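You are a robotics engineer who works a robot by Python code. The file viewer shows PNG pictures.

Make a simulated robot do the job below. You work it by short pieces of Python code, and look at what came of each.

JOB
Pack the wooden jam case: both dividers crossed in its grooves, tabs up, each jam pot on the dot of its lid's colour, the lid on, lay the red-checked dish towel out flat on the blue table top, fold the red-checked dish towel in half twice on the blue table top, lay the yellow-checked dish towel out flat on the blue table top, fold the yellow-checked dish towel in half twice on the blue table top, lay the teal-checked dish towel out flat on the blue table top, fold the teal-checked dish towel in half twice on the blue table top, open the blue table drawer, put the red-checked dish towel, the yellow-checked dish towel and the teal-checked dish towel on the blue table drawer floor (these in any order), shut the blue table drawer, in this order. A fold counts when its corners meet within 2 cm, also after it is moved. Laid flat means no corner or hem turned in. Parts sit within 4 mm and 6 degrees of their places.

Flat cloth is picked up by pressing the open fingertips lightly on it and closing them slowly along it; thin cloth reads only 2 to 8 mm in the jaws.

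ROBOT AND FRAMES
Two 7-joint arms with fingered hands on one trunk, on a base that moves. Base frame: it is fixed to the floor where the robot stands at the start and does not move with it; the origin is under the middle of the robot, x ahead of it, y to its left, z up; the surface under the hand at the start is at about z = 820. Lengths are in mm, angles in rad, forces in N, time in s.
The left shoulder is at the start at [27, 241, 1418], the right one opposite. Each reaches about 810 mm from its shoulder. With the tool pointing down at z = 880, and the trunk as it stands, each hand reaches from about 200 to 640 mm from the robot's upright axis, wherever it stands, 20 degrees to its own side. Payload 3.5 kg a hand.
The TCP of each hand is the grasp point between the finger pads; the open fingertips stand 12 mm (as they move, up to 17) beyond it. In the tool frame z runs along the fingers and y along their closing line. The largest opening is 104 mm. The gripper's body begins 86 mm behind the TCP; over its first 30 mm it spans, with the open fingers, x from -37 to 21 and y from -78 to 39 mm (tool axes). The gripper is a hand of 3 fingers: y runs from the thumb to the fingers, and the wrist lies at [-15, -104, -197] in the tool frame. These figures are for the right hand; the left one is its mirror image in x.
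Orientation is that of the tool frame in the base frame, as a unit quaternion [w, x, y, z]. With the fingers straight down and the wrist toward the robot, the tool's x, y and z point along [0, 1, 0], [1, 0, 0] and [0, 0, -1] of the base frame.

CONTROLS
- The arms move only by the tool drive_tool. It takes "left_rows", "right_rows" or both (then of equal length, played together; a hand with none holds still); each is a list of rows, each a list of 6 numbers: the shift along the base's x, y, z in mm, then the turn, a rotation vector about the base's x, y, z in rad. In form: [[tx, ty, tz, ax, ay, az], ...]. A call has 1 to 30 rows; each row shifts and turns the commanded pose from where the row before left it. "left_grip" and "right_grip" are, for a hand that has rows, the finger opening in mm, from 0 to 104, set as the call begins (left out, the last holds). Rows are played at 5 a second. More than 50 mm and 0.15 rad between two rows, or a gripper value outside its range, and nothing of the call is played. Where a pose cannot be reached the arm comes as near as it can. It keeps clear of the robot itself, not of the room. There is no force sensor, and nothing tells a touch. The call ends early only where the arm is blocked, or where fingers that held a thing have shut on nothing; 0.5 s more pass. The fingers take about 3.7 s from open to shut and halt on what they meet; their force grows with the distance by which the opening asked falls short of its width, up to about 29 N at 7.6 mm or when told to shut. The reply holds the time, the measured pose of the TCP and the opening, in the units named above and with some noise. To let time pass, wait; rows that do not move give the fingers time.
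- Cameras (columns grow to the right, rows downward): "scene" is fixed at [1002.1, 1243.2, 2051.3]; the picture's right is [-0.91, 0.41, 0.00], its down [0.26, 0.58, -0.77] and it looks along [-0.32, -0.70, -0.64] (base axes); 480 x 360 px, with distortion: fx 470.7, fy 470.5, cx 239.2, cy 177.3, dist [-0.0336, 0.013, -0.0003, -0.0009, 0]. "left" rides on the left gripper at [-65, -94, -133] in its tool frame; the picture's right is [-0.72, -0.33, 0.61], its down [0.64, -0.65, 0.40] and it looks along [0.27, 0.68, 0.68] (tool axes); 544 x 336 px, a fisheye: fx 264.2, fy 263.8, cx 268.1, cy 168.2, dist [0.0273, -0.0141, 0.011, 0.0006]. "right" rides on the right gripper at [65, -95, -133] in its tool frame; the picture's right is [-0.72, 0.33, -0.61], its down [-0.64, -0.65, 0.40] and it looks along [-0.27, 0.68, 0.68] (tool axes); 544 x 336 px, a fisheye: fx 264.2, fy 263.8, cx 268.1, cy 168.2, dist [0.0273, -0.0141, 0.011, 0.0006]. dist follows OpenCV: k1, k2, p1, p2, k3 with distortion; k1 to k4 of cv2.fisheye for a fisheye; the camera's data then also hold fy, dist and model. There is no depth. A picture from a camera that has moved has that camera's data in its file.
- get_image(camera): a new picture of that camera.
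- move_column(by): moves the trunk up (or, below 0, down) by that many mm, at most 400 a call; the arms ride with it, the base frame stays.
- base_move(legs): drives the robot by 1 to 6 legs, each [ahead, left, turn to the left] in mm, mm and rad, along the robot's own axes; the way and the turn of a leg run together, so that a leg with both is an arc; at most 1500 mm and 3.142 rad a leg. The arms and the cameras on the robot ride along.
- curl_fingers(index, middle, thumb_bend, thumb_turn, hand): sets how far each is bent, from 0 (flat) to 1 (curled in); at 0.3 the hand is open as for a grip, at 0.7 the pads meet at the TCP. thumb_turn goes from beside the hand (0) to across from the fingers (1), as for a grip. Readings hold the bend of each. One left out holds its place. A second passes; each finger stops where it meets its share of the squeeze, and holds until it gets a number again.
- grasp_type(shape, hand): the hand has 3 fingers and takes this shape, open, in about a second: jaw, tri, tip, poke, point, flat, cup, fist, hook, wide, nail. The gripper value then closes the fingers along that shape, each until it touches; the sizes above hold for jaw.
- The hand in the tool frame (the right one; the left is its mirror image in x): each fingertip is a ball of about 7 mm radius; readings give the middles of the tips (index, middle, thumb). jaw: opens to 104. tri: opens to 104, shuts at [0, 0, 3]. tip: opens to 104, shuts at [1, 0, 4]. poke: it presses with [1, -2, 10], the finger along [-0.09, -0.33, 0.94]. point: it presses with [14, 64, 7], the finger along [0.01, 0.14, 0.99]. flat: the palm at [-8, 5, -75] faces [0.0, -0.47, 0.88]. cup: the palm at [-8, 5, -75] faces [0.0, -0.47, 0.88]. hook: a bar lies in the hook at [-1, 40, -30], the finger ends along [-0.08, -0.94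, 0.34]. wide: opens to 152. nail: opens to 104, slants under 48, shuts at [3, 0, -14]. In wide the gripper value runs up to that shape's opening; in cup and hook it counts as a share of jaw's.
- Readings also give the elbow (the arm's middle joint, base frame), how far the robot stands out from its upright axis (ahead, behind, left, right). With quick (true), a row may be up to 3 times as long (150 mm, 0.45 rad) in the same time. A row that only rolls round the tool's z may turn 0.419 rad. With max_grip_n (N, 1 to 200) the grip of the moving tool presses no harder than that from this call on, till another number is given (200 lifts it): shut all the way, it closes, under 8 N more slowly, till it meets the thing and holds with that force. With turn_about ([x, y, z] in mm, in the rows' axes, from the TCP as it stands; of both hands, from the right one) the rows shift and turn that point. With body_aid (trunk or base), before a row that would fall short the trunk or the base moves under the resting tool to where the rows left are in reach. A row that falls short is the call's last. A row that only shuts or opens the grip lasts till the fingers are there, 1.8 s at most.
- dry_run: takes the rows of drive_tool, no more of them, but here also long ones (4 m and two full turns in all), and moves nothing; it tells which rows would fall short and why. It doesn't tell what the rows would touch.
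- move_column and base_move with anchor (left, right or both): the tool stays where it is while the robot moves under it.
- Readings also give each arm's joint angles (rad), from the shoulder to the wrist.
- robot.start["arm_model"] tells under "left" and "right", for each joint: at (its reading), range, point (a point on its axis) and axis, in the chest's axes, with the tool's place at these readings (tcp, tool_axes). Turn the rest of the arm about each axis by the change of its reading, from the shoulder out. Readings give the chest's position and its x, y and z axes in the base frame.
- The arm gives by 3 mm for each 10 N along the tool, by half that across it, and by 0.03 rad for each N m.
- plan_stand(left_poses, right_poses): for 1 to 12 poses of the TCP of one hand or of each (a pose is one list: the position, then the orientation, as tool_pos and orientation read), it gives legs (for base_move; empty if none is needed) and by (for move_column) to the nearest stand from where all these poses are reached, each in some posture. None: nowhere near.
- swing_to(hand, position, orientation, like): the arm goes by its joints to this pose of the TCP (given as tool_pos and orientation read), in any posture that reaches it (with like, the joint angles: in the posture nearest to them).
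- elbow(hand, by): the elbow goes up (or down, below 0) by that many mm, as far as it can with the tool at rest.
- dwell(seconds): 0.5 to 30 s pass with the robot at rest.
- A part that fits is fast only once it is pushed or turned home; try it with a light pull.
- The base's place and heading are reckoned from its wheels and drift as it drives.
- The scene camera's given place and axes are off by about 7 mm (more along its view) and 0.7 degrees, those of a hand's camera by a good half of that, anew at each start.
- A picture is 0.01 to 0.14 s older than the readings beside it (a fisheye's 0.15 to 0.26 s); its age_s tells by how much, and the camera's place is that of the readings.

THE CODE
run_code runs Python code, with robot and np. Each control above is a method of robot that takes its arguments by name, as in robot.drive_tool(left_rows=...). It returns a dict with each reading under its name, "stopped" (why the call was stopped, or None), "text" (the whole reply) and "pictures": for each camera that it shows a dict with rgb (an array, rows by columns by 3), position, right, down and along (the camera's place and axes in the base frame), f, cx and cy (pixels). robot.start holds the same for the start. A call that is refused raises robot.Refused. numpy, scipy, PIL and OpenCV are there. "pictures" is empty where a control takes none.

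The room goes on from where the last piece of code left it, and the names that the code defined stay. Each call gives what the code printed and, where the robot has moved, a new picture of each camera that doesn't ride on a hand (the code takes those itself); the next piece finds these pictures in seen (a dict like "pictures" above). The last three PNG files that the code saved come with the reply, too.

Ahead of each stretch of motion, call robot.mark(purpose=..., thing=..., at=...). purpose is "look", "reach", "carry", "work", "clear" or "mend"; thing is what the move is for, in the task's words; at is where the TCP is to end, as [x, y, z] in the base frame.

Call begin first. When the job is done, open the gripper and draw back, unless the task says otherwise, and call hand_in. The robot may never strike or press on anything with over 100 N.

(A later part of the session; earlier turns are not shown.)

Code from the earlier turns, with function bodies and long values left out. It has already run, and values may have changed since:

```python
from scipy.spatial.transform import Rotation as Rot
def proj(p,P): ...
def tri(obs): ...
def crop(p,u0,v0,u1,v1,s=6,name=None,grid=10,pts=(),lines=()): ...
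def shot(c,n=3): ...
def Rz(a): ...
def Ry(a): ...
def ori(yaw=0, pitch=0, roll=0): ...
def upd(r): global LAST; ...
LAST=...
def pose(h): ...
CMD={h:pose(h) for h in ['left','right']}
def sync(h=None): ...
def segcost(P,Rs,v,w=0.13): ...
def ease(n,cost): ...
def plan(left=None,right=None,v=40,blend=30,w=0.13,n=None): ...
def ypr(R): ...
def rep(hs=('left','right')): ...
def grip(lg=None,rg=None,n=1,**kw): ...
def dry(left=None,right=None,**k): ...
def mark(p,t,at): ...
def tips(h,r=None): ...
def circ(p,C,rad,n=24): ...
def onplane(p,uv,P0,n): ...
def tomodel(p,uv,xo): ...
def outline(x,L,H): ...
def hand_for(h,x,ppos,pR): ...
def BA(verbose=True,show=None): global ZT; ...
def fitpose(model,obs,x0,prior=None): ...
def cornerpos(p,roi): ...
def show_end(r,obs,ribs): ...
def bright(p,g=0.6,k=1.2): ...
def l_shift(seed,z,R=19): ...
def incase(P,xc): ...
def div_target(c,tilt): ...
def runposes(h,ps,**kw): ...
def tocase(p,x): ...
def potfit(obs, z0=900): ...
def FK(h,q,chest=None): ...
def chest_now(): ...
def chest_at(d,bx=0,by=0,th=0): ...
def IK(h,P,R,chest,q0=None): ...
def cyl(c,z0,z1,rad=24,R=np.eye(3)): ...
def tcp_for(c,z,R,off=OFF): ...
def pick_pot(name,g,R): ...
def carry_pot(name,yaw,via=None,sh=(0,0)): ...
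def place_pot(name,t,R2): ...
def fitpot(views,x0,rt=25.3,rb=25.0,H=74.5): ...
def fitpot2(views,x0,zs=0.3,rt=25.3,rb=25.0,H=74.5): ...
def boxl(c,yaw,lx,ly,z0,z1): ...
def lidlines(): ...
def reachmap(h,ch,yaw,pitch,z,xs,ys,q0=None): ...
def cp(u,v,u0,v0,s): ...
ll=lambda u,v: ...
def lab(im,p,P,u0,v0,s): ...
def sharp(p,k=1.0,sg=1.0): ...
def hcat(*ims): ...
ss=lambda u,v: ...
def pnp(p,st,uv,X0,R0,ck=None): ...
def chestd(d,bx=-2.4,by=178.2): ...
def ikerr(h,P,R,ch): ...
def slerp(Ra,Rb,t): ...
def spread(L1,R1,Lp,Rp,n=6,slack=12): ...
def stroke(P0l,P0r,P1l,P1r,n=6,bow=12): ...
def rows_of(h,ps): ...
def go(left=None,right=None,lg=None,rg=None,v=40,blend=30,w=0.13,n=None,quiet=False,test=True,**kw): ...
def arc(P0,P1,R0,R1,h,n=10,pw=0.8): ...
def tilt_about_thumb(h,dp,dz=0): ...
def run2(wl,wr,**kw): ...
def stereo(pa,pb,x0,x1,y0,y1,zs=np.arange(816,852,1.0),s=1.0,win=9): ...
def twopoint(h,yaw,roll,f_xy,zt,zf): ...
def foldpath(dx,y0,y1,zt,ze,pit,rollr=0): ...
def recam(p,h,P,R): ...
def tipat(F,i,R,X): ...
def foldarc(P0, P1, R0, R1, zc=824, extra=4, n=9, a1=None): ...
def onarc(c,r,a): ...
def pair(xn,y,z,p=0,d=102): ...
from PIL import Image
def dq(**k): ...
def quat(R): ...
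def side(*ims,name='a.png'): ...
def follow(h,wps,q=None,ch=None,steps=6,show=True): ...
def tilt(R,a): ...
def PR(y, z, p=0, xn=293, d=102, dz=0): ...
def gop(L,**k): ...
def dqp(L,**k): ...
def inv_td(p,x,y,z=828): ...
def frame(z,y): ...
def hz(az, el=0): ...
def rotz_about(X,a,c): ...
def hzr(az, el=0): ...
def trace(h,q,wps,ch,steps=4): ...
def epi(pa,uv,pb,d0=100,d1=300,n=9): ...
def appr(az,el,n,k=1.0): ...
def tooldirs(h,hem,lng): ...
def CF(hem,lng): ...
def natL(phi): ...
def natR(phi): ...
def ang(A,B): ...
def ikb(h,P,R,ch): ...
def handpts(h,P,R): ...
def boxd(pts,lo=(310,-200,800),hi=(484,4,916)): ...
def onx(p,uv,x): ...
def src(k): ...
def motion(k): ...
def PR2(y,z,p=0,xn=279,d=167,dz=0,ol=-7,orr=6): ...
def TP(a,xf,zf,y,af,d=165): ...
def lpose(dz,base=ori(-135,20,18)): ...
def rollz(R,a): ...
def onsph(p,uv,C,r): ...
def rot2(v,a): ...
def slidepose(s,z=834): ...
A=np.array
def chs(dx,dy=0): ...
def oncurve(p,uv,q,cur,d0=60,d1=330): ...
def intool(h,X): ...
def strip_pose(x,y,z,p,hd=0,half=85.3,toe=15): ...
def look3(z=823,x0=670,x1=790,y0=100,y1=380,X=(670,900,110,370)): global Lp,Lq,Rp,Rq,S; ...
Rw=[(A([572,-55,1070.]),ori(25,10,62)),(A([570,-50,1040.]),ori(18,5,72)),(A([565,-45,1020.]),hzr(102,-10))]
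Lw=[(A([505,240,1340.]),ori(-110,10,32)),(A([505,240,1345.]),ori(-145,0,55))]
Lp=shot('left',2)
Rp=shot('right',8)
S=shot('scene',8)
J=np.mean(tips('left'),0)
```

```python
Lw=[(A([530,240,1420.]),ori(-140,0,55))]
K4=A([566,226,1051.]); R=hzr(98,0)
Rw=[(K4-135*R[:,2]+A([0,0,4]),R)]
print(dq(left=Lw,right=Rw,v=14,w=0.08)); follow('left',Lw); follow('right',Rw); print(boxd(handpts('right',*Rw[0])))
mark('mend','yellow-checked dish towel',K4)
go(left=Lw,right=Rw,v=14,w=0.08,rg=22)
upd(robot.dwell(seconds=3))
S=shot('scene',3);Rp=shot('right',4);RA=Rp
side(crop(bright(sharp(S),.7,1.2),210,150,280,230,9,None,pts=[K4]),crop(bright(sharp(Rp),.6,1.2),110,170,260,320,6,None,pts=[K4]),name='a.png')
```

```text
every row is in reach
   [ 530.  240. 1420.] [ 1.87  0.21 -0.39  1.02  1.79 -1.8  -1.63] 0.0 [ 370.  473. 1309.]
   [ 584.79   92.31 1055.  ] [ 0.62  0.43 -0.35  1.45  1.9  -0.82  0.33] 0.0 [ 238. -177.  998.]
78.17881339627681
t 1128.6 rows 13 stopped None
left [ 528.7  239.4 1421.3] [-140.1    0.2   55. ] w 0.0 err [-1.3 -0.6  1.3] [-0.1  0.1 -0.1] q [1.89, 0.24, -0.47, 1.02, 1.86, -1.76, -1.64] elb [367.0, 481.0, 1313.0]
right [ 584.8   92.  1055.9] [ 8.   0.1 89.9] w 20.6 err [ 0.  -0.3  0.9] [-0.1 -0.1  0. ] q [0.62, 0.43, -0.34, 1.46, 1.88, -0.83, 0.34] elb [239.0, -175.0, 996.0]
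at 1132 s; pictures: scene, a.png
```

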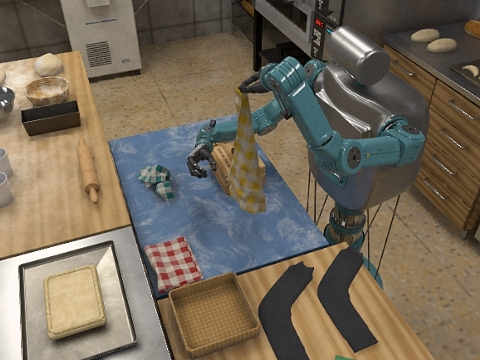

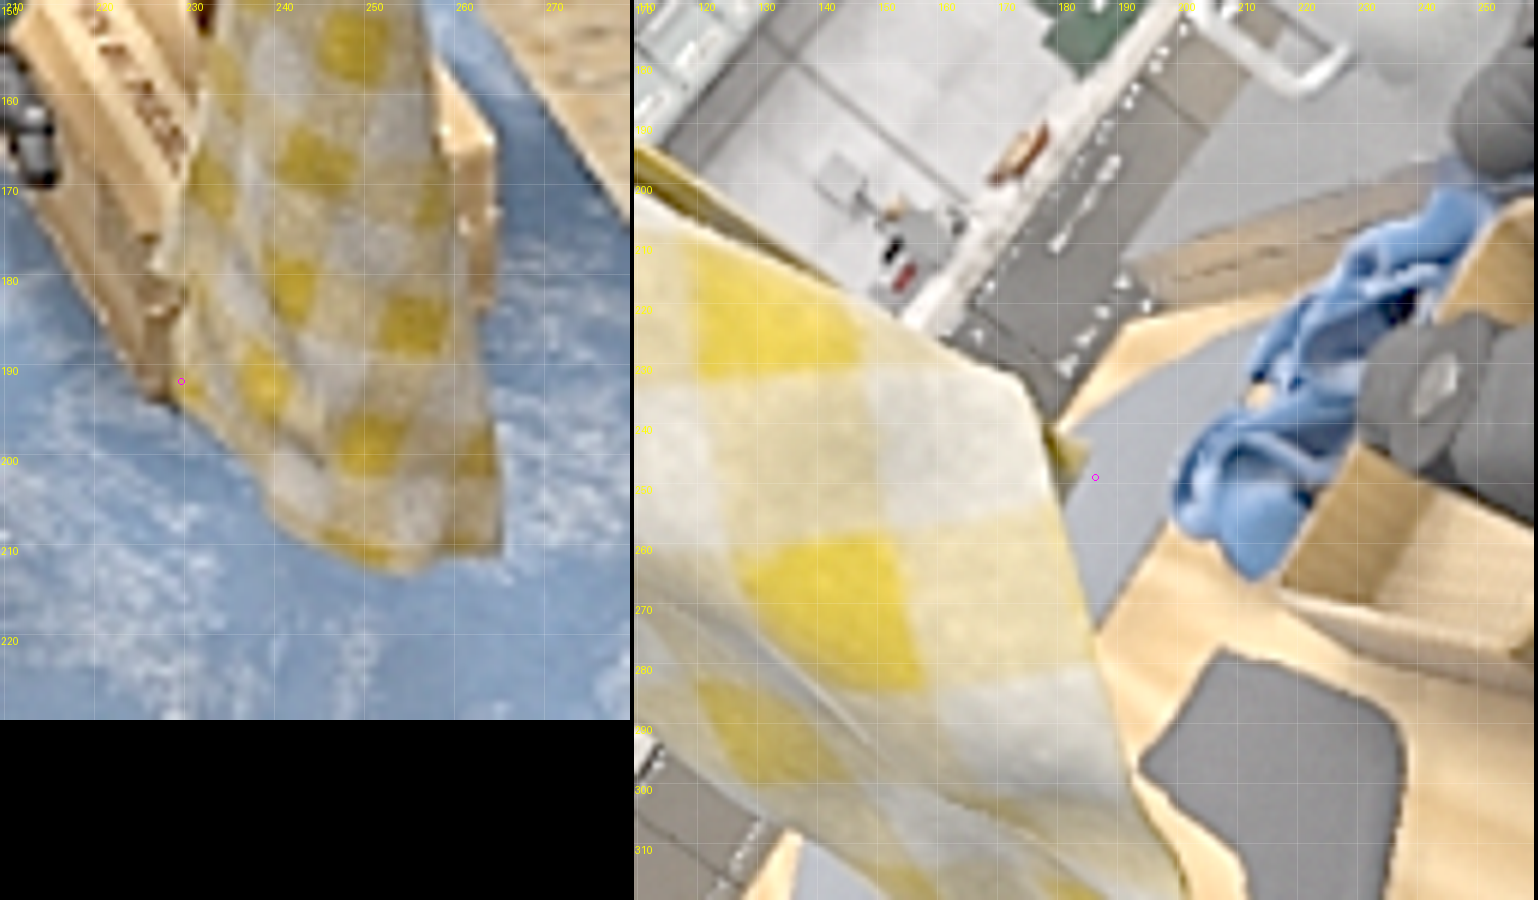

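```python
T,e=tri([(RA,(185.5,245)),(S,(227.7,190.5))]); print('K4',T,e)
X,e=tri([(RA,(174,232.5)),(S,(226,179))]); print('pleat',X,e)
R1=hzr(112,15); G1=T-62*R1[:,2]+A([0,0,5])
print(dq(right=[(G1,R1)],v=14)); follow('right',[(G1,R1)]); print(boxd(handpts('right',G1,R1)))
go(right=[(G1,R1)],v=14)
upd(robot.dwell(seconds=0.6))
Rp=shot('right',5);RB=Rp
side(crop(bright(sharp(RA),.6,1.2),150,210,210,280,9,None),crop(bright(sharp(Rp),.6,1.2),130,160,270,290,6,None,pts=[T,X]),name='a.png')
```

```text
K4 [ 569.5  221.5 1055.1] [[0.9, -0.9], [0.4, -0.1]]
pleat [ 564.2  192.1 1078.4] [[-0.4, 0.4], [-0.2, 0.0]]
every row is in reach
   [ 591.93  165.97 1044.05] [ 0.79  0.12 -0.32  0.93  2.1  -1.13  0.05] 0.0 [ 290.  -87. 1009.]
71.68844197840087
t 1133.4 rows 7 stopped None
right [ 591.1  166.4 1045. ] [ 22.2   0.2 105.2] w 20.6 err [-0.8  0.4  0.9] [ 0.2 -0.1  0.2] q [0.79, 0.12, -0.32, 0.93, 2.1, -1.14, 0.04] elb [290.0, -85.0, 1009.0]
at 1134 s; pictures: scene, a.png
```

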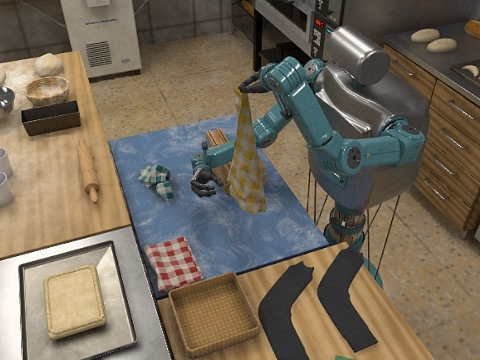

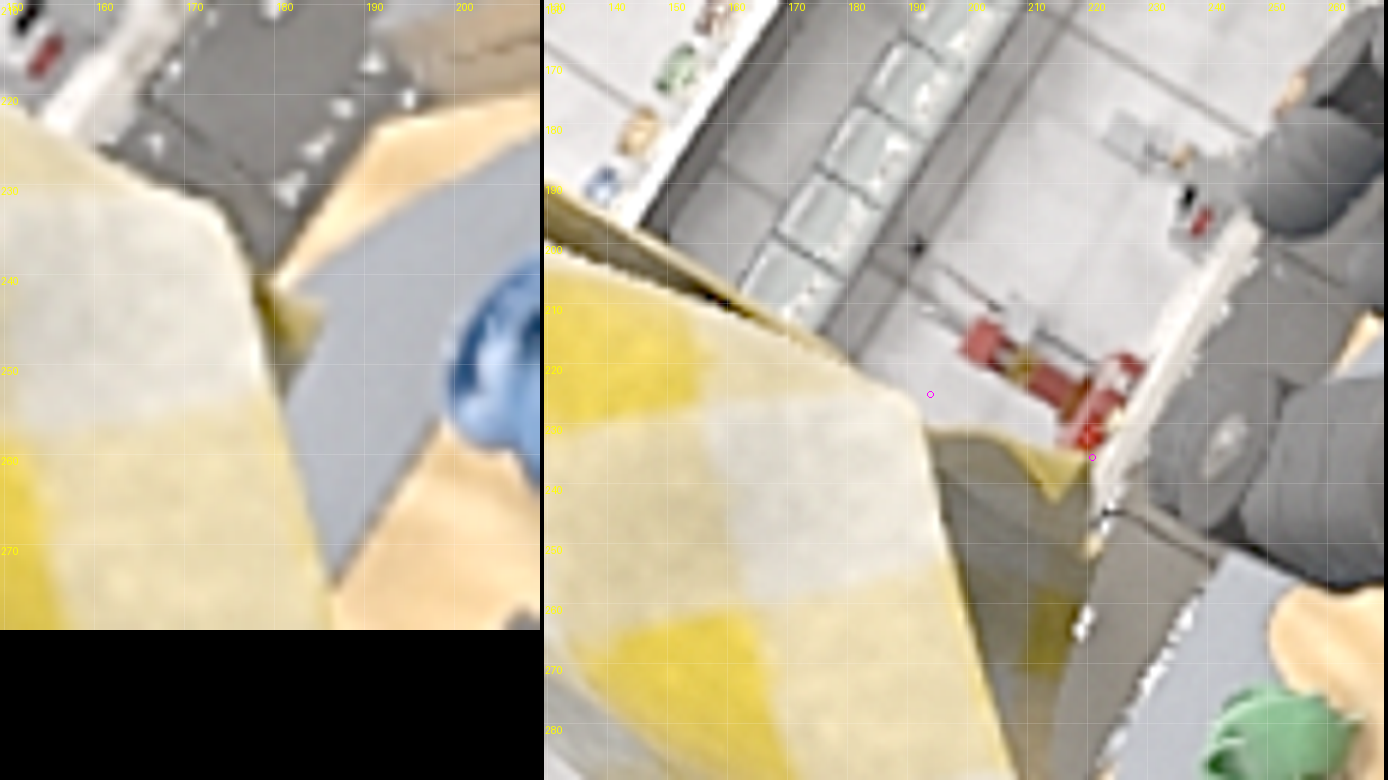

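```python
for nm,a_,b_ in [('tip',(183,249),(215,243)),('bend',(185.5,243),(220.5,235)),('pleat',(174,232.5),(191,227)),('pleat e',(179.5,254),(199,255)),('pleat e2',(186,281),(208,291))]:
    X,e=tri([(RA,a_),(RB,b_)]); print(nm,X,np.round(e,1).ravel(),intool('right',X))
S=shot('scene',6)
for uv in ((218,271),(219,259),(203,232),(180,219)):
    print(uv,[(x.round().tolist(),intool('right',x).round().tolist(),proj(S,x).round().tolist()) for x in epi(RB,uv,None,215,305,4)])
side(crop(bright(sharp(S),.7,1.2),215,165,255,215,16,None),crop(bright(sharp(RB),.5,1.2),185,215,235,295,10,None),name='a.png')
```

```text
tip [ 561.4  214.6 1056.9] [ 0.   0.1 -0.  -0.1] [-3.  -9.2 57.5]
bend [ 570.3  224.2 1055.8] [ 0.1  0.3 -0.1 -0.3] [-5.5  2.6 62.5]
pleat [ 562.   182.1 1079.6] [ 0.1  0.6 -0.2 -0.8] [ 26.9 -20.9  34.1]
pleat e [ 548.1  178.3 1065. ] [ 0.2  0.7 -0.3 -1. ] [ 12.4 -35.2  32. ]
pleat e2 [ 530.1  171.7 1048.5] [ 0.4  1.  -0.6 -1.3] [ -3.6 -54.4  28.3]
(218, 271) [([543.0, 205.0, 1044.0], [-14.0, -30.0, 52.0], [234.0, 187.0]), ([541.0, 234.0, 1041.0], [-25.0, -21.0, 78.0], [238.0, 194.0]), ([539.0, 264.0, 1037.0], [-36.0, -11.0, 105.0], [242.0, 200.0]), ([537.0, 294.0, 1033.0], [-47.0, -2.0, 131.0], [247.0, 207.0])]
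(219, 259) [([552.0, 205.0, 1048.0], [-10.0, -22.0, 51.0], [231.0, 187.0]), ([551.0, 235.0, 1045.0], [-20.0, -11.0, 77.0], [235.0, 194.0]), ([550.0, 265.0, 1042.0], [-31.0, -0.0, 103.0], [239.0, 200.0]), ([550.0, 295.0, 1039.0], [-41.0, 10.0, 129.0], [243.0, 207.0])]
(203, 232) [([564.0, 206.0, 1070.0], [12.0, -10.0, 53.0], [228.0, 184.0]), ([565.0, 236.0, 1070.0], [5.0, 2.0, 79.0], [231.0, 189.0]), ([566.0, 266.0, 1070.0], [-3.0, 15.0, 106.0], [235.0, 195.0]), ([567.0, 296.0, 1070.0], [-10.0, 27.0, 132.0], [238.0, 201.0])]
(180, 219) [([563.0, 206.0, 1091.0], [32.0, -11.0, 58.0], [228.0, 178.0]), ([564.0, 235.0, 1094.0], [28.0, 1.0, 85.0], [231.0, 183.0]), ([565.0, 265.0, 1097.0], [24.0, 13.0, 112.0], [235.0, 189.0]), ([566.0, 295.0, 1099.0], [19.0, 26.0, 139.0], [239.0, 194.0])]
at 1134 s; pictures: a.png
```

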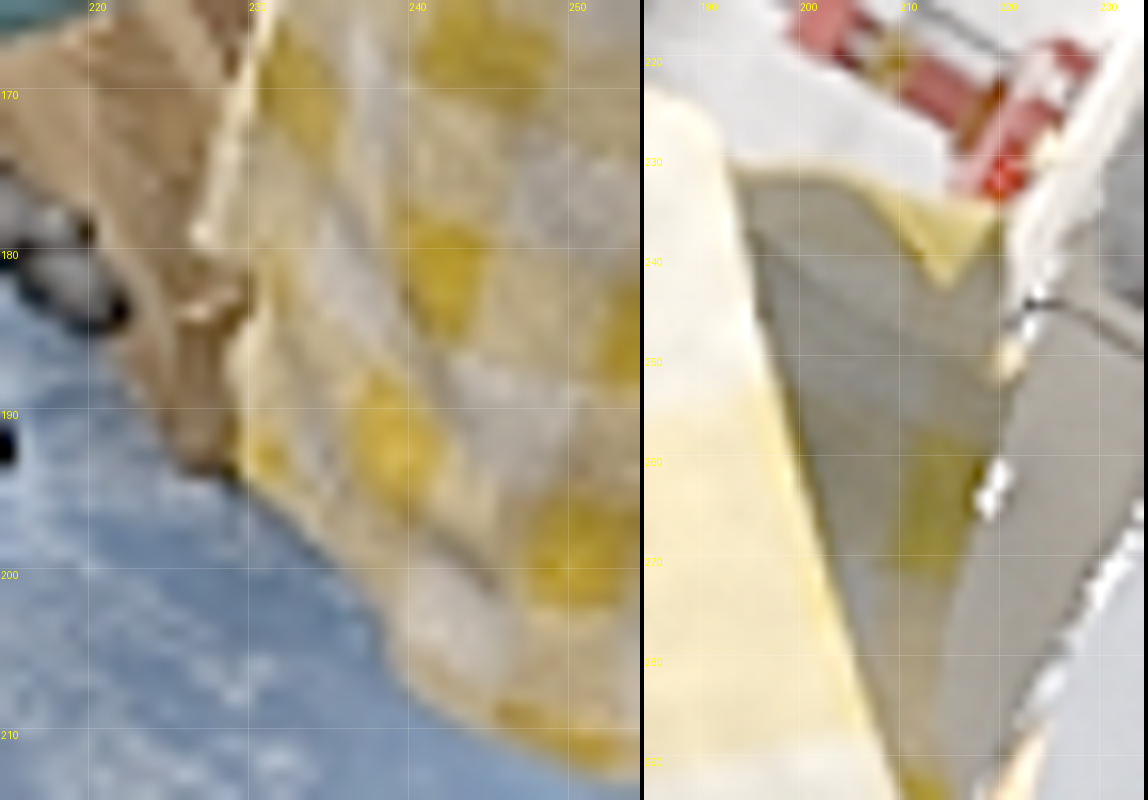

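```python
P0,R0=CMD['right']
G=P0+R0@A([2,-3.5,71.])
print(dq(right=[(G,R0)],v=9))
mark('mend','yellow-checked dish towel',G)
go(right=[(P0+R0@A([0,-2,35.]),R0),(G,R0)],v=9,rg=26,quiet=True)
R1_=shot('right',2)
S=shot('scene',2)
side(crop(bright(R1_,0.6,1.2),180,160,300,280,7,None),crop(bright(sharp(S),.7,1.2),210,165,255,215,16,None),name='a.png')
```

```text
every row is in reach
at 1137 s; pictures: scene, a.png
```

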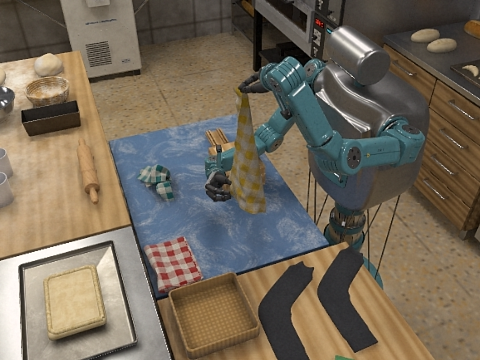

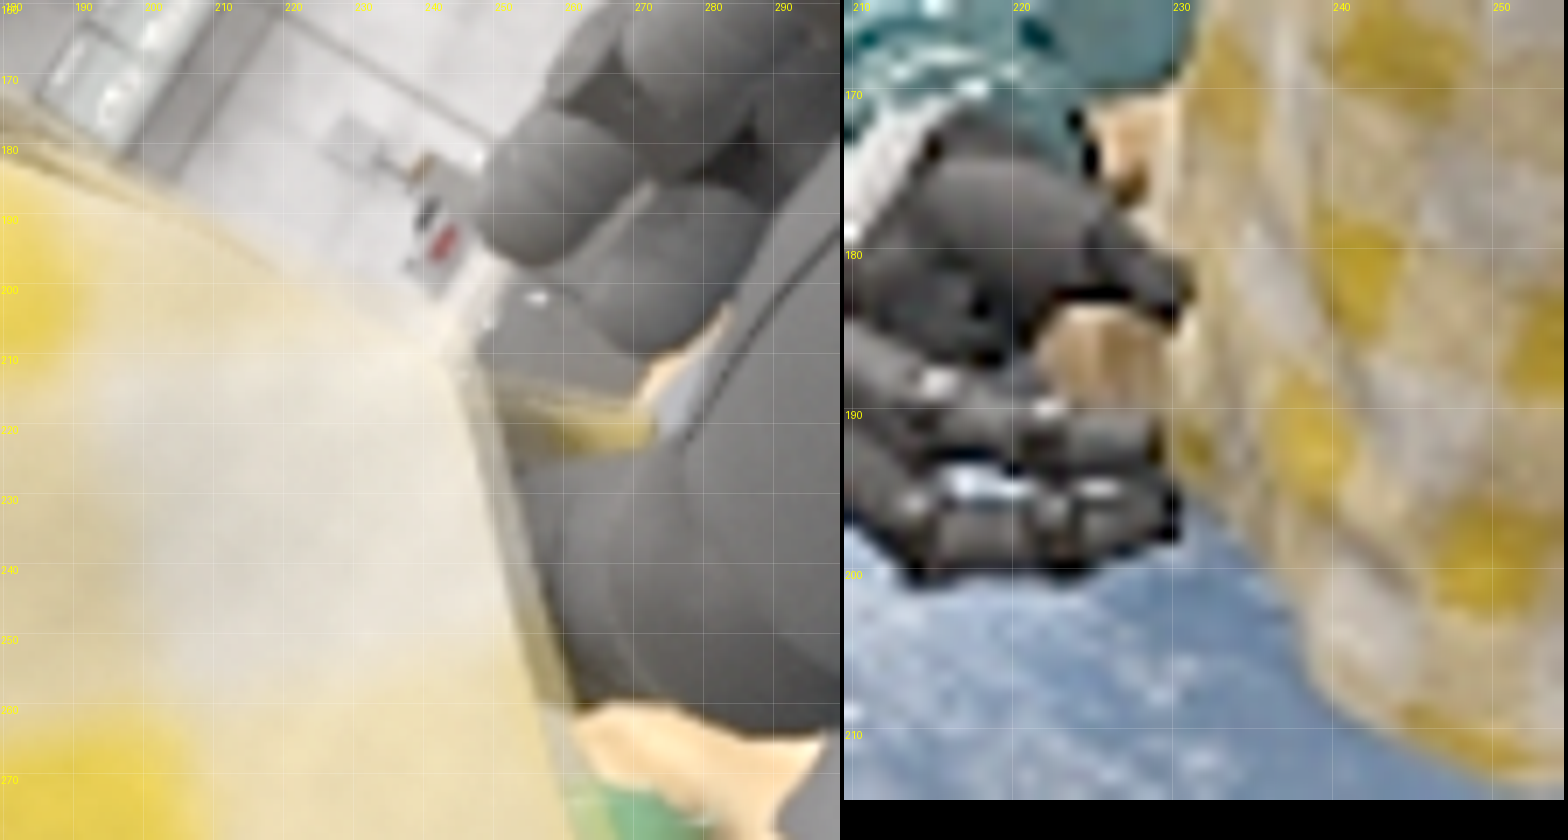

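```python
grip(rg=0,n=5,max_grip_n=20)
print([intool('right',t) for t in tips('right')],[intool('left',t) for t in tips('left')])
Rp=shot('right',2);S=shot('scene',2)
side(crop(bright(Rp,0.6,1.2),180,160,300,280,7,None),crop(bright(sharp(S),.7,1.2),210,165,255,215,16,None),name='a.png')
print(np.linalg.norm(pose('left')[0]-pose('right')[0]), LAST['stands out'] if 'stands out' in LAST else '', LAST['robot x, y, heading'])
```

```text
t 1139.9 stopped None [('right', 0.0, [562.9, 227.7, 1065.1])]
[array([6.1, 1.1, 4.5]), array([-8.9,  1.4,  2.9]), array([-0.6, -9.4,  3.9])] [array([-6.4,  6.4,  4.6]), array([11.4, -3. , -0.1]), array([-0.1,  1.1,  0.1])]
357.8240489402578 [610.0, 240.0, 370.0, 320.0] [22.0, 183.6, -0.002]
at 1140 s; pictures: scene, a.png
```

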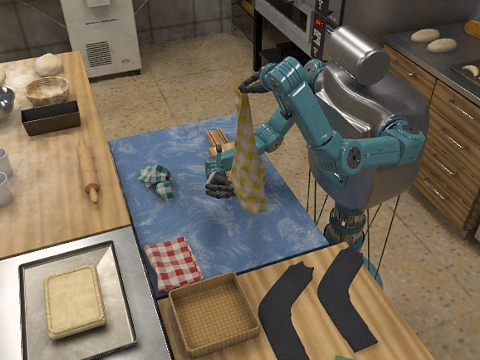

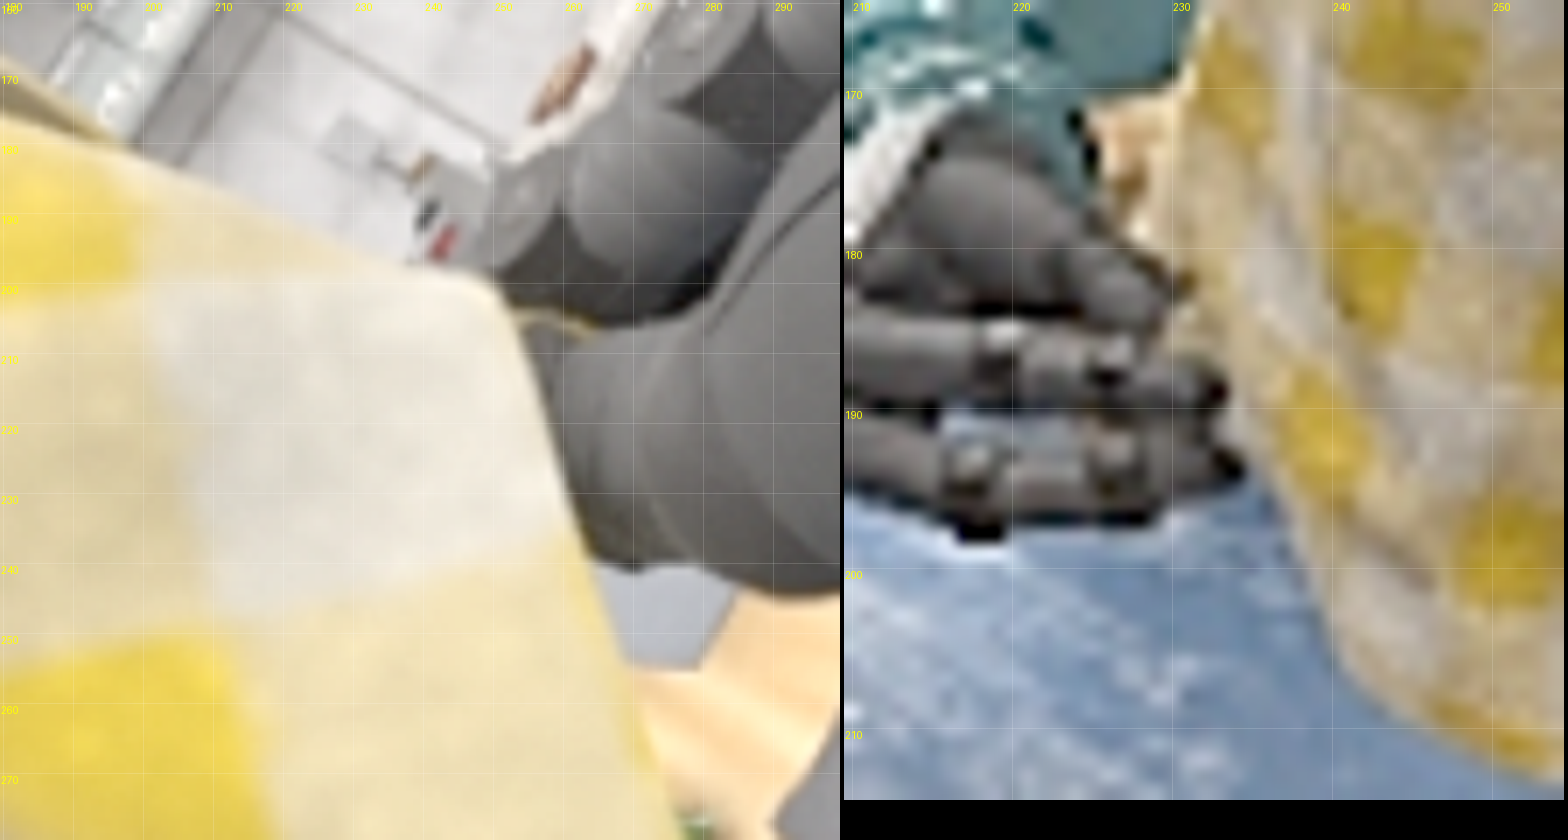

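```python
def chestb(bx,by,hd,col=290):
    x=np.interp(col,[0,190,290,400],[7.1,40,70,115]); pit=np.interp(col,[0,200,300,400,500],[1.1,6.8,12,18,25])
    R=Rz(hd); return np.array([bx,by,1418.-col])+R@A([x,0,0]),R@Ry(pit)
print(chestb(22,183.6,0,190),chest_now())
def laypath():
    L=[((290,364,1135),ori(-140,0,55)),((290,364,1106),ori(-140,0,55)),((287,302,1082),ori(-143,-3,52)),((282,189,965),ori(-150,-12,42)),((278,102,880),ori(-158,-22,28)),((276,64,836),ori(-165,-28,18))]
    R=[((645,346,1135),ori(87,5,5)),((645,346,1106),ori(87,5,5)),((642,284,1082),ori(87,10,5)),((637,171,965),ori(87,22,5)),((633,84,882),ori(87,28,5)),((631,46,838),ori(87,30,5))]
    return [(A(p,float),R_) for p,R_ in L],[(A(p,float),R_) for p,R_ in R]
LL,RR_=laypath()
for b in ((0,150,27),(10,170,30),(0,170,35)):
    ch=chestb(*b); print(b)
    for h,W,q0 in (('left',LL,[1.4,0.7,-0.5,1.7,2.0,-1.4,-1.5]),('right',RR_,[2.0,0.4,-1.4,1.0,2.3,-1.3,-0.3])):
        for o in trace(h,np.array(q0),[W[0]]+W,ch): print('  ',h,o[0],round(o[1],1),o[2].round())
```

```text
(array([  62. ,  183.6, 1228. ]), array([[ 0.99,  0.  ,  0.11],
       [ 0.  ,  1.  ,  0.  ],
       [-0.11,  0.  ,  0.99]])) (array([  61.5,  183. , 1228.4]), array([[ 0.99,  0.01,  0.11],
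       [-0.01,  1.  , -0.  ],
       [-0.11,  0.  ,  0.99]]))
(0, 150, 27)
   left [ 1.36  0.55 -0.5   2.01  2.28 -1.56 -1.65] 0.0 [ 129.  650. 1043.]
   left [ 1.28  0.58 -0.51  2.05  2.24 -1.55 -1.7 ] 0.0 [ 116.  651. 1023.]
   left [ 1.32  0.46 -0.65  2.14  2.1  -1.47 -1.62] 0.0 [ 149.  627. 1022.]
   left [ 1.29  0.18 -1.09  2.18  1.65 -1.4  -1.53] 0.0 [201. 554. 996.]
   left [ 1.33 -0.18 -1.44  1.94  1.36 -1.43 -1.43] 0.0 [ 245.  452. 1004.]
   left [ 1.28 -0.37 -1.57  1.75  1.24 -1.51 -1.45] 6.2 [245. 392. 996.]
   right [ 2.1   0.24 -1.5   0.51  2.14 -1.42 -0.68] 0.0 [ 461.   65. 1223.]
   right [ 2.05  0.32 -1.51  0.67  2.13 -1.33 -0.64] 0.0 [ 472.   45. 1207.]
   right [ 1.98  0.65 -1.48  1.11  2.14 -1.19 -0.59] 0.0 [ 485.  -53. 1181.]
   right [ 1.6   1.11 -1.39  1.45  2.35 -0.94 -0.99] 0.0 [ 447. -182. 1103.]
   right [ 1.29  1.26 -1.32  1.36  2.68 -0.98 -1.49] 0.0 [ 413. -222. 1074.]
   right [ 1.15  1.25 -1.31  1.22  2.81 -1.07 -1.72] 0.0 [ 407. -224. 1059.]
(10, 170, 30)
   left [ 1.39  0.47 -0.56  2.03  2.25 -1.52 -1.62] 0.0 [ 135.  663. 1045.]
   left [ 1.31  0.5  -0.57  2.07  2.21 -1.51 -1.67] 0.0 [ 123.  663. 1024.]
   left [ 1.35  0.37 -0.72  2.14  2.07 -1.43 -1.59] 0.0 [ 157.  638. 1025.]
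   left [ 1.33  0.09 -1.16  2.14  1.63 -1.36 -1.51] 0.0 [ 208.  562. 1004.]
   left [ 1.37 -0.29 -1.49  1.87  1.38 -1.39 -1.42] 0.0 [ 248.  456. 1015.]
   left [ 1.17 -0.37 -1.57  1.78  1.16 -1.5  -1.5 ] 27.1 [229. 417. 972.]
   right [ 2.1   0.51 -1.49  0.9   2.1  -1.35 -0.52] 0.0 [ 495.   31. 1217.]
   right [ 2.06  0.55 -1.5   0.99  2.09 -1.29 -0.5 ] 0.0 [ 500.   20. 1202.]
   right [ 1.98  0.84 -1.47  1.29  2.12 -1.18 -0.52] 0.0 [ 499.  -62. 1174.]
   right [ 1.61  1.28 -1.42  1.56  2.4  -0.92 -1.02] 0.0 [ 446. -180. 1110.]
   right [ 1.32  1.41 -1.44  1.43  2.8  -0.98 -1.6 ] 0.0 [ 415. -213. 1094.]
   right [ 0.83  1.37 -1.02  1.28  2.83 -1.09 -1.75] 0.0 [ 406. -215. 1066.]
(0, 170, 35)
   left [ 1.43  0.34 -0.63  1.9   2.22 -1.56 -1.69] 0.0 [ 117.  649. 1050.]
   left [ 1.36  0.36 -0.64  1.94  2.18 -1.55 -1.74] 0.0 [ 107.  650. 1029.]
   left [ 1.38  0.25 -0.78  2.01  2.06 -1.47 -1.67] 0.0 [ 136.  625. 1029.]
   left [ 1.34 -0.01 -1.18  2.02  1.67 -1.38 -1.62] 0.0 [ 181.  554. 1009.]
   left [ 1.38 -0.36 -1.5   1.77  1.43 -1.38 -1.53] 0.0 [ 219.  453. 1022.]
   left [ 1.13 -0.37 -1.57  1.77  1.14 -1.47 -1.61] 42.1 [191. 431. 962.]
   right [ 2.11  0.66 -1.49  0.99  2.08 -1.36 -0.49] 0.0 [ 501.   29. 1212.]
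   right [ 2.06  0.71 -1.5   1.07  2.07 -1.29 -0.48] 0.0 [ 505.   18. 1198.]
   right [ 1.99  0.98 -1.47  1.35  2.11 -1.2  -0.52] 0.0 [ 499.  -61. 1169.]
   right [ 1.64  1.42 -1.48  1.58  2.46 -0.93 -1.07] 0.0 [ 441. -174. 1117.]
   right [ 0.65  1.51 -0.79  1.43  2.83 -1.01 -1.63] 0.0 [ 412. -202. 1099.]
   right [ 0.21  1.41 -0.39  1.26  2.83 -1.14 -1.77] 0.0 [ 404. -203. 1067.]
at 1140 s; pictures: none, as the robot has not moved
```

```python
def laypath():
    L=[((290,364,1135),ori(-140,0,55)),((290,364,1106),ori(-140,0,55)),((287,302,1082),ori(-143,-3,52)),((282,189,965),ori(-147,-10,45)),((278,102,880),ori(-152,-16,36)),((276,64,836),ori(-156,-20,28))]
    R=[((645,346,1135),ori(87,12,0)),((645,346,1106),ori(87,12,0)),((642,284,1082),ori(87,14,2)),((637,171,965),ori(87,22,5)),((633,84,882),ori(87,28,5)),((631,46,838),ori(87,30,5))]
    return [(A(p,float),R_) for p,R_ in L],[(A(p,float),R_) for p,R_ in R]
LL,RR_=laypath()
for b in ((0,135,26),(10,130,26),(5,140,22)):
    ch=chestb(*b); print(b)
    for h,W,q0 in (('left',LL,[1.4,0.7,-0.5,1.7,2.0,-1.4,-1.5]),('right',RR_,[2.0,0.4,-1.4,1.0,2.3,-1.3,-0.3])):
        o=trace(h,np.array(q0),[W[0]]+W,ch)
        for i in (0,3,5): print('  ',h,o[i][0],round(o[i][1],1),o[i][2].round())
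print(boxd(handpts('left',*LL[-1])),boxd(handpts('right',*RR_[-1])))
```

```text
(0, 135, 26)
   left [ 1.34  0.6  -0.46  2.    2.31 -1.59 -1.67] 0.0 [ 124.  641. 1042.]
   left [ 1.21  0.27 -1.02  2.24  1.64 -1.38 -1.54] 0.0 [184. 555. 979.]
   left [ 1.2  -0.2  -1.5   1.86  1.24 -1.4  -1.44] 0.0 [234. 418. 969.]
   right [ 2.07  0.35 -1.46  0.8   2.1  -1.19 -0.61] 0.0 [ 471.   11. 1212.]
   right [ 1.6   1.04 -1.37  1.43  2.32 -0.93 -0.95] 0.0 [ 451. -186. 1099.]
   right [ 1.13  1.2  -1.25  1.23  2.75 -1.04 -1.66] 0.0 [ 407. -236. 1051.]
(10, 130, 26)
   left [ 1.33  0.63 -0.44  2.02  2.33 -1.59 -1.66] 0.0 [ 126.  640. 1040.]
   left [ 1.2   0.29 -1.01  2.28  1.64 -1.39 -1.53] 0.0 [188. 555. 976.]
   left [ 1.18 -0.18 -1.5   1.91  1.22 -1.41 -1.42] 0.0 [240. 417. 964.]
   right [ 2.07  0.37 -1.47  0.86  2.09 -1.17 -0.56] 0.0 [ 482.    1. 1212.]
   right [ 1.6   1.06 -1.38  1.48  2.3  -0.9  -0.92] 0.0 [ 459. -195. 1100.]
   right [ 1.12  1.23 -1.26  1.3   2.76 -1.   -1.66] 0.0 [ 413. -247. 1054.]
(5, 140, 22)
   left [ 1.3   0.7  -0.39  2.09  2.34 -1.55 -1.62] 0.0 [ 136.  652. 1039.]
   left [ 1.19  0.33 -1.    2.32  1.61 -1.37 -1.46] 0.0 [205. 561. 976.]
   left [ 1.18 -0.16 -1.49  1.92  1.2  -1.41 -1.37] 0.0 [253. 418. 962.]
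   right [ 2.06  0.22 -1.46  0.67  2.13 -1.22 -0.67] 0.0 [ 458.   23. 1214.]
   right [ 1.6   0.93 -1.36  1.38  2.3  -0.95 -0.96] 0.0 [ 449. -183. 1096.]
   right [ 1.16  1.09 -1.22  1.19  2.66 -1.07 -1.61] 0.0 [ 402. -235. 1039.]
54.01675553190026 61.063012606937036
at 1140 s; pictures: none, as the robot has not moved
```

```python
PL0,RL0=CMD['left'];PR0,RR0=CMD['right']
PL1=A([352,270,1240.]);PR1=A([660,100,1240.]); RL1=ori(-160,0,55); RR1=ori(61,12,3)
m0=(PL0+PR0)/2; m1=(PL1+PR1)/2; d0=(PR0-PL0); d1=(PR1-PL1); n0=np.linalg.norm(d0); n1=np.linalg.norm(d1); print(n0,n1)
ax=np.cross(d0,d1); th=np.arctan2(np.linalg.norm(ax),d0@d1); ax/=np.linalg.norm(ax)
Lw=[];Rw=[]
for s in (0.2,0.4,0.6,0.8,1.0):
    m=m0+(m1-m0)*s+A([0,0,45*np.sin(np.pi*s)]); d=Rot.from_rotvec(ax*th*s).apply(d0/n0)*(n1-8*np.sin(np.pi*s))
    Lw.append((m-d/2,slerp(RL0,RL1,s))); Rw.append((m+d/2,slerp(RR0,RR1,s)))
print(dq(left=Lw,right=Rw,v=22,w=0.1)); follow('left',Lw); follow('right',Rw)
```

```text
357.39369363826927 351.80108015752313
every row is in reach
   [ 479.19  254.09 1428.52] [ 1.85  0.3  -0.41  1.21  1.96 -1.8  -1.51] 0.0 [ 366.  498. 1303.]
   [ 433.82  265.34 1417.13] [ 1.78  0.35 -0.35  1.41  2.06 -1.8  -1.4 ] 0.0 [ 367.  514. 1281.]
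   [ 396.27  272.44 1379.28] [ 1.63  0.4  -0.3   1.65  2.14 -1.77 -1.33] 0.0 [ 366.  530. 1240.]
   [ 368.36  274.37 1317.27] [ 1.41  0.44 -0.25  1.89  2.19 -1.73 -1.34] 0.0 [ 357.  543. 1180.]
   [ 352.  270. 1240.] [ 1.15  0.46 -0.23  2.07  2.17 -1.71 -1.45] 0.0 [ 333.  550. 1112.]
   [ 597.76  194.13 1107.87] [ 0.99  0.17 -0.46  1.04  1.95 -1.1   0.1 ] 0.0 [ 326.  -98. 1054.]
   [ 626.89  163.33 1151.08] [ 1.28  0.19 -0.52  0.82  1.86 -1.28 -0.07] 0.0 [ 365. -104. 1133.]
   [ 648.2   136.67 1188.06] [ 1.56  0.16 -0.61  0.55  1.76 -1.41 -0.32] 0.0 [ 381.  -92. 1214.]
   [ 659.88  115.19 1216.51] [ 1.74  0.14 -0.7   0.45  1.65 -1.46 -0.53] 0.0 [ 379.  -82. 1267.]
   [ 660.  100. 1240.] [ 1.78  0.2  -0.8   0.71  1.52 -1.46 -0.56] 0.0 [ 376. -101. 1275.]
at 1140 s; pictures: scene
```

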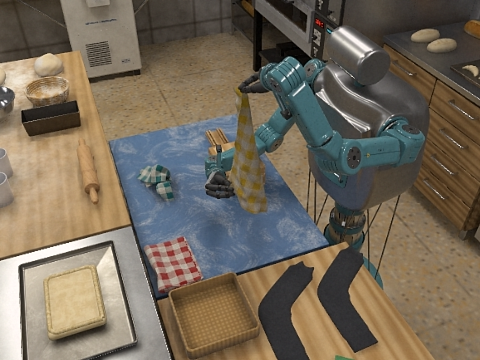

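```python
mark('work','yellow-checked dish towel',PR1)
go(left=Lw,right=Rw,v=20,w=0.1,blend=15,max_grip_n=14)
upd(robot.dwell(seconds=2))
print([intool('right',t) for t in tips('right')],[intool('left',t) for t in tips('left')])
S=shot('scene',3);Rp=shot('right',2);Lp=shot('left',2)
crop(bright(sharp(S),.7,1.2),170,100,320,250,6,'a.png')
side(Image.fromarray(bright(Lp,.8,1.1)['rgb']),Image.fromarray(bright(Rp,.8,1.1)['rgb']),name='b.png')
```

```text
t 1144.7 rows 20 stopped None
left [ 351.5  269.7 1241.2] [-160.1    0.2   54.9] w 0.0 err [-0.5 -0.3  1.2] [-0.   0.2 -0.1] q [1.18, 0.52, -0.28, 2.07, 2.2, -1.66, -1.48] elb [329.0, 565.0, 1121.0]
right [ 659.8  100.6 1240.1] [61.2 11.6  3.1] w 0.0 err [-0.2  0.6  0.1] [-0.3  0.3  0.2] q [1.78, 0.19, -0.76, 0.69, 1.49, -1.48, -0.57] elb [376.0, -97.0, 1275.0]
[array([4.3, 2.1, 4.3]), array([-10.9,   1.7,   3.7]), array([-1.7, -8.1,  4.2])] [array([-6.5,  4.8,  5.1]), array([10.8, -3.2,  0.5]), array([0.5, 0.7, 0.3])]
at 1148 s; pictures: scene, a.png, b.png
```

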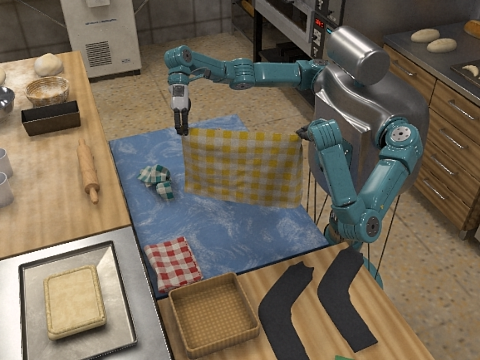

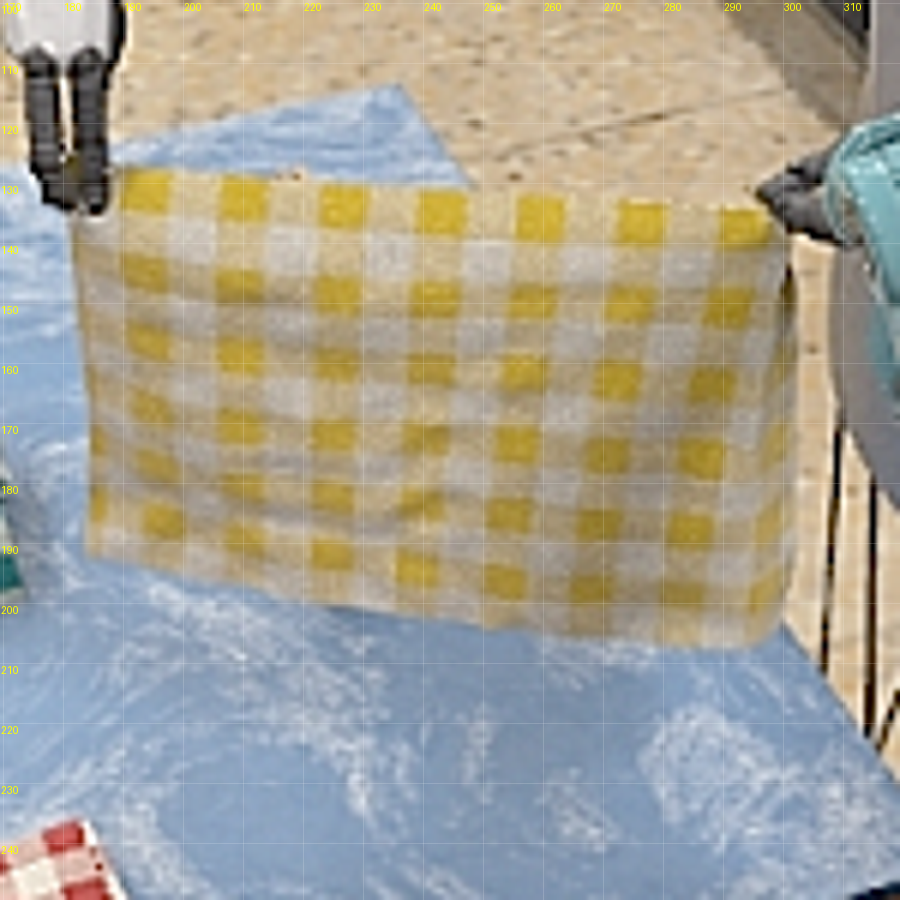

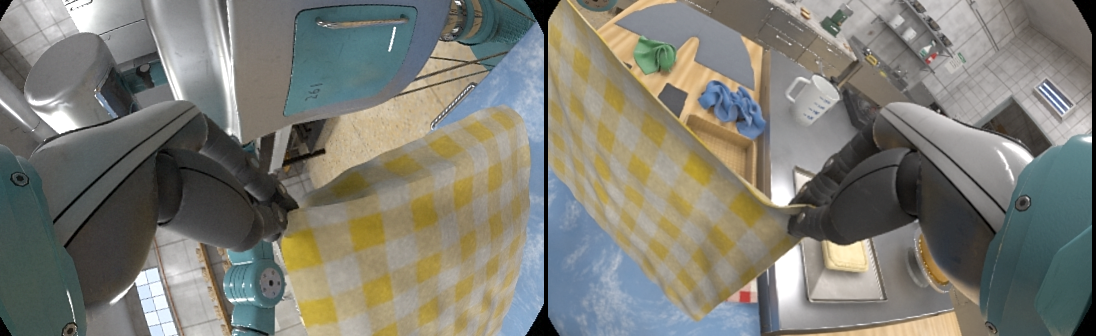

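```python
Lw=[(A([352,270,1240.]),ori(-218,0,62))]
print(dq(left=Lw,v=22,w=0.1)); follow('left',Lw)
def laypath():
    L=[((290,364,1135),ori(-192,0,62)),((290,364,1106),ori(-192,0,62)),((287,302,1082),ori(-190,-3,58)),((282,189,965),ori(-178,-10,48)),((278,102,880),ori(-165,-16,36)),((276,64,836),ori(-158,-20,28))]
    R=[((642,346,1135),ori(87,12,3)),((642,346,1106),ori(87,12,3)),((639,284,1082),ori(87,14,3)),((634,171,965),ori(87,22,5)),((630,84,882),ori(87,28,5)),((628,46,838),ori(87,30,5))]
    return [(A(p,float),R_) for p,R_ in L],[(A(p,float),R_) for p,R_ in R]
LL,RR_=laypath()
ch=chestb(5,135,26)
for o in trace('left',np.array([1.4,0.4,-0.4,1.7,2.0,-1.8,-2.3]),[LL[0]]+LL,ch): print(o[0],round(o[1],1),o[2].round())
```

```text
every row is in reach
   [ 352.  270. 1240.] [ 1.69  0.52 -1.18  1.51  2.83 -1.98 -2.59] 18.1 [ 359.  547. 1238.]
[ 1.78  0.49 -1.19  1.51  2.83 -1.98 -2.59] 14.5 [ 178.  619. 1137.]
[ 1.81  0.51 -1.34  1.5   2.83 -1.98 -2.73] 6.9 [ 175.  622. 1142.]
[ 1.81  0.43 -1.37  1.62  2.75 -1.79 -2.69] 0.0 [ 193.  605. 1142.]
[ 1.76  0.29 -1.56  1.92  2.38 -1.19 -2.46] 0.0 [ 221.  574. 1121.]
[ 1.89 -0.05 -1.84  1.96  2.02 -0.71 -1.88] 0.0 [ 268.  482. 1152.]
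[ 2.01 -0.34 -1.97  1.86  1.87 -0.55 -1.46] 0.0 [ 278.  396. 1177.]
at 1148 s; pictures: scene
```

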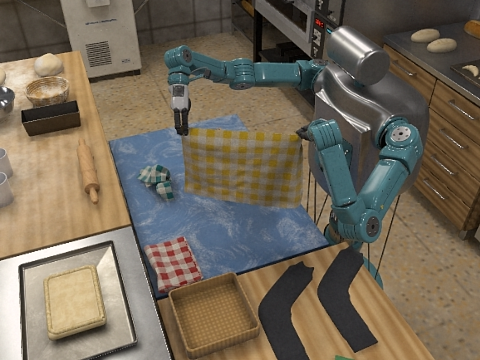

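```python
mark('carry','yellow-checked dish towel',[642,346,1135])
r=upd(robot.move_column(by=-100)); print(r['stopped'],chest_now()[0])
def leg_to(x,y,hd):
    bx,by,h=LAST['robot x, y, heading']; dh=np.radians(hd)-h
    # arc: displacement is along the mean heading
    m=h+dh/2; d=np.array([x-bx,y-by]); k=(dh/2)/np.sin(dh/2) if abs(dh)>1e-6 else 1
    return [float(k*(d[0]*np.cos(m)+d[1]*np.sin(m))),float(k*(-d[0]*np.sin(m)+d[1]*np.cos(m))),float(dh)]
lg_=leg_to(5,135,26); print(lg_)
r=upd(robot.base_move(legs=[lg_])); print(r['stopped'],r['robot x, y, heading']); sync(); rep()
Lw=[(A([290,364,1135.]),ori(-187,-4,62))]; Rw=[RR_[0]]
print(dq(left=Lw,right=Rw,v=14,w=0.09))
S=shot('scene',2);crop(bright(sharp(S),.7,1.2),170,130,350,300,5,'a.png',pts=list(tips('left'))+list(tips('right')))
```

```text
None [  92.4  182.9 1128.4]
[-27.594140335540587, -43.95961117573965, 0.4557856055185257]
None [4.3, 135.2, 0.434]
left [ 266.2  352.8 1140.7] [-134.9    0.2   54.9] w 0.0 err [0. 0. 0.] [0. 0. 0.] q [1.23, 0.46, -0.19, 2.18, 2.2, -1.68, -1.34] elb [158.0, 612.0, 1008.0]
right [ 617.   330.8 1140.9] [86.3 11.9  3. ] w 0.0 err [0. 0. 0.] [0. 0. 0.] q [1.69, 0.17, -0.43, 1.01, 1.2, -1.66, -0.42] elb [477.0, 46.0, 1127.0]
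every row is in reach
at 1153 s; pictures: scene, a.png
```

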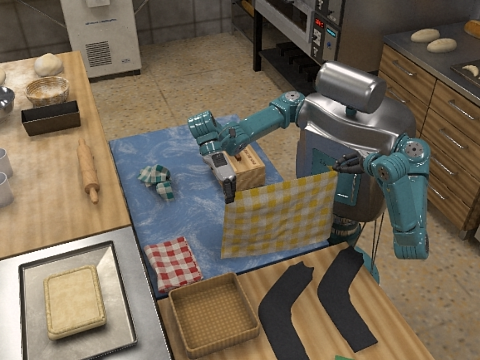

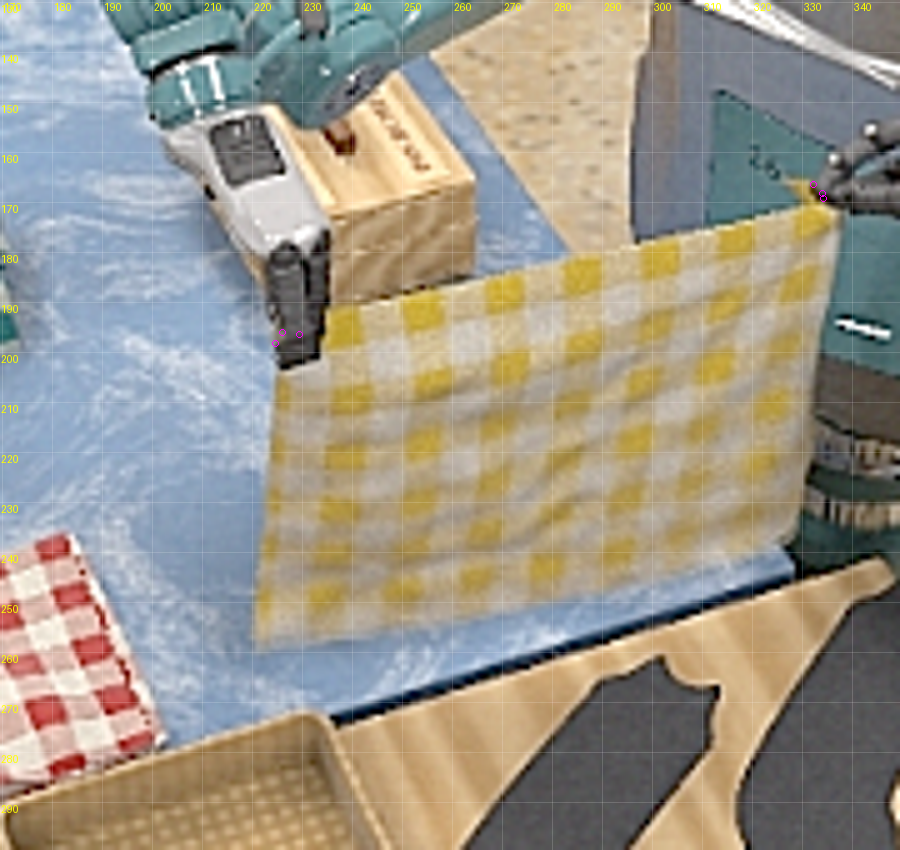

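```python
Lw=[(A([301,358,1135.]),ori(-187,-4,62))]; Rw=[(A([653,338,1135.]),ori(87,14,0))]
t=dq(left=Lw,right=Rw,v=14,w=0.09); print(t)
mark('work','yellow-checked dish towel',Rw[0][0])
go(left=Lw,right=Rw,v=14,w=0.09)
upd(robot.dwell(seconds=1.5))
S=shot('scene',3);Lp=shot('left',3);Rp=shot('right',2)
crop(bright(sharp(S),.7,1.2),190,140,350,290,5,'a.png')
side(Image.fromarray(bright(Lp,.8,1.1)['rgb']),Image.fromarray(bright(Rp,.8,1.1)['rgb']),name='b.png')
```

```text
every row is in reach
t 1157.7 rows 12 stopped None
left [ 301.1  357.9 1135.6] [173.1  -3.9  62. ] w 0.0 err [ 0.1 -0.1  0.6] [0.  0.1 0.1] q [1.66, 0.46, -0.98, 1.49, 2.73, -2.01, -2.47] elb [195.0, 610.0, 1110.0]
right [ 653.2  338.2 1134.4] [86.9 14.1  0.2] w 0.0 err [ 0.2  0.2 -0.6] [ 0.1  0.1 -0.1] q [1.75, 0.17, -0.5, 0.81, 1.25, -1.53, -0.58] elb [476.0, 47.1, 1144.0]
at 1159 s; pictures: scene, a.png, b.png
```

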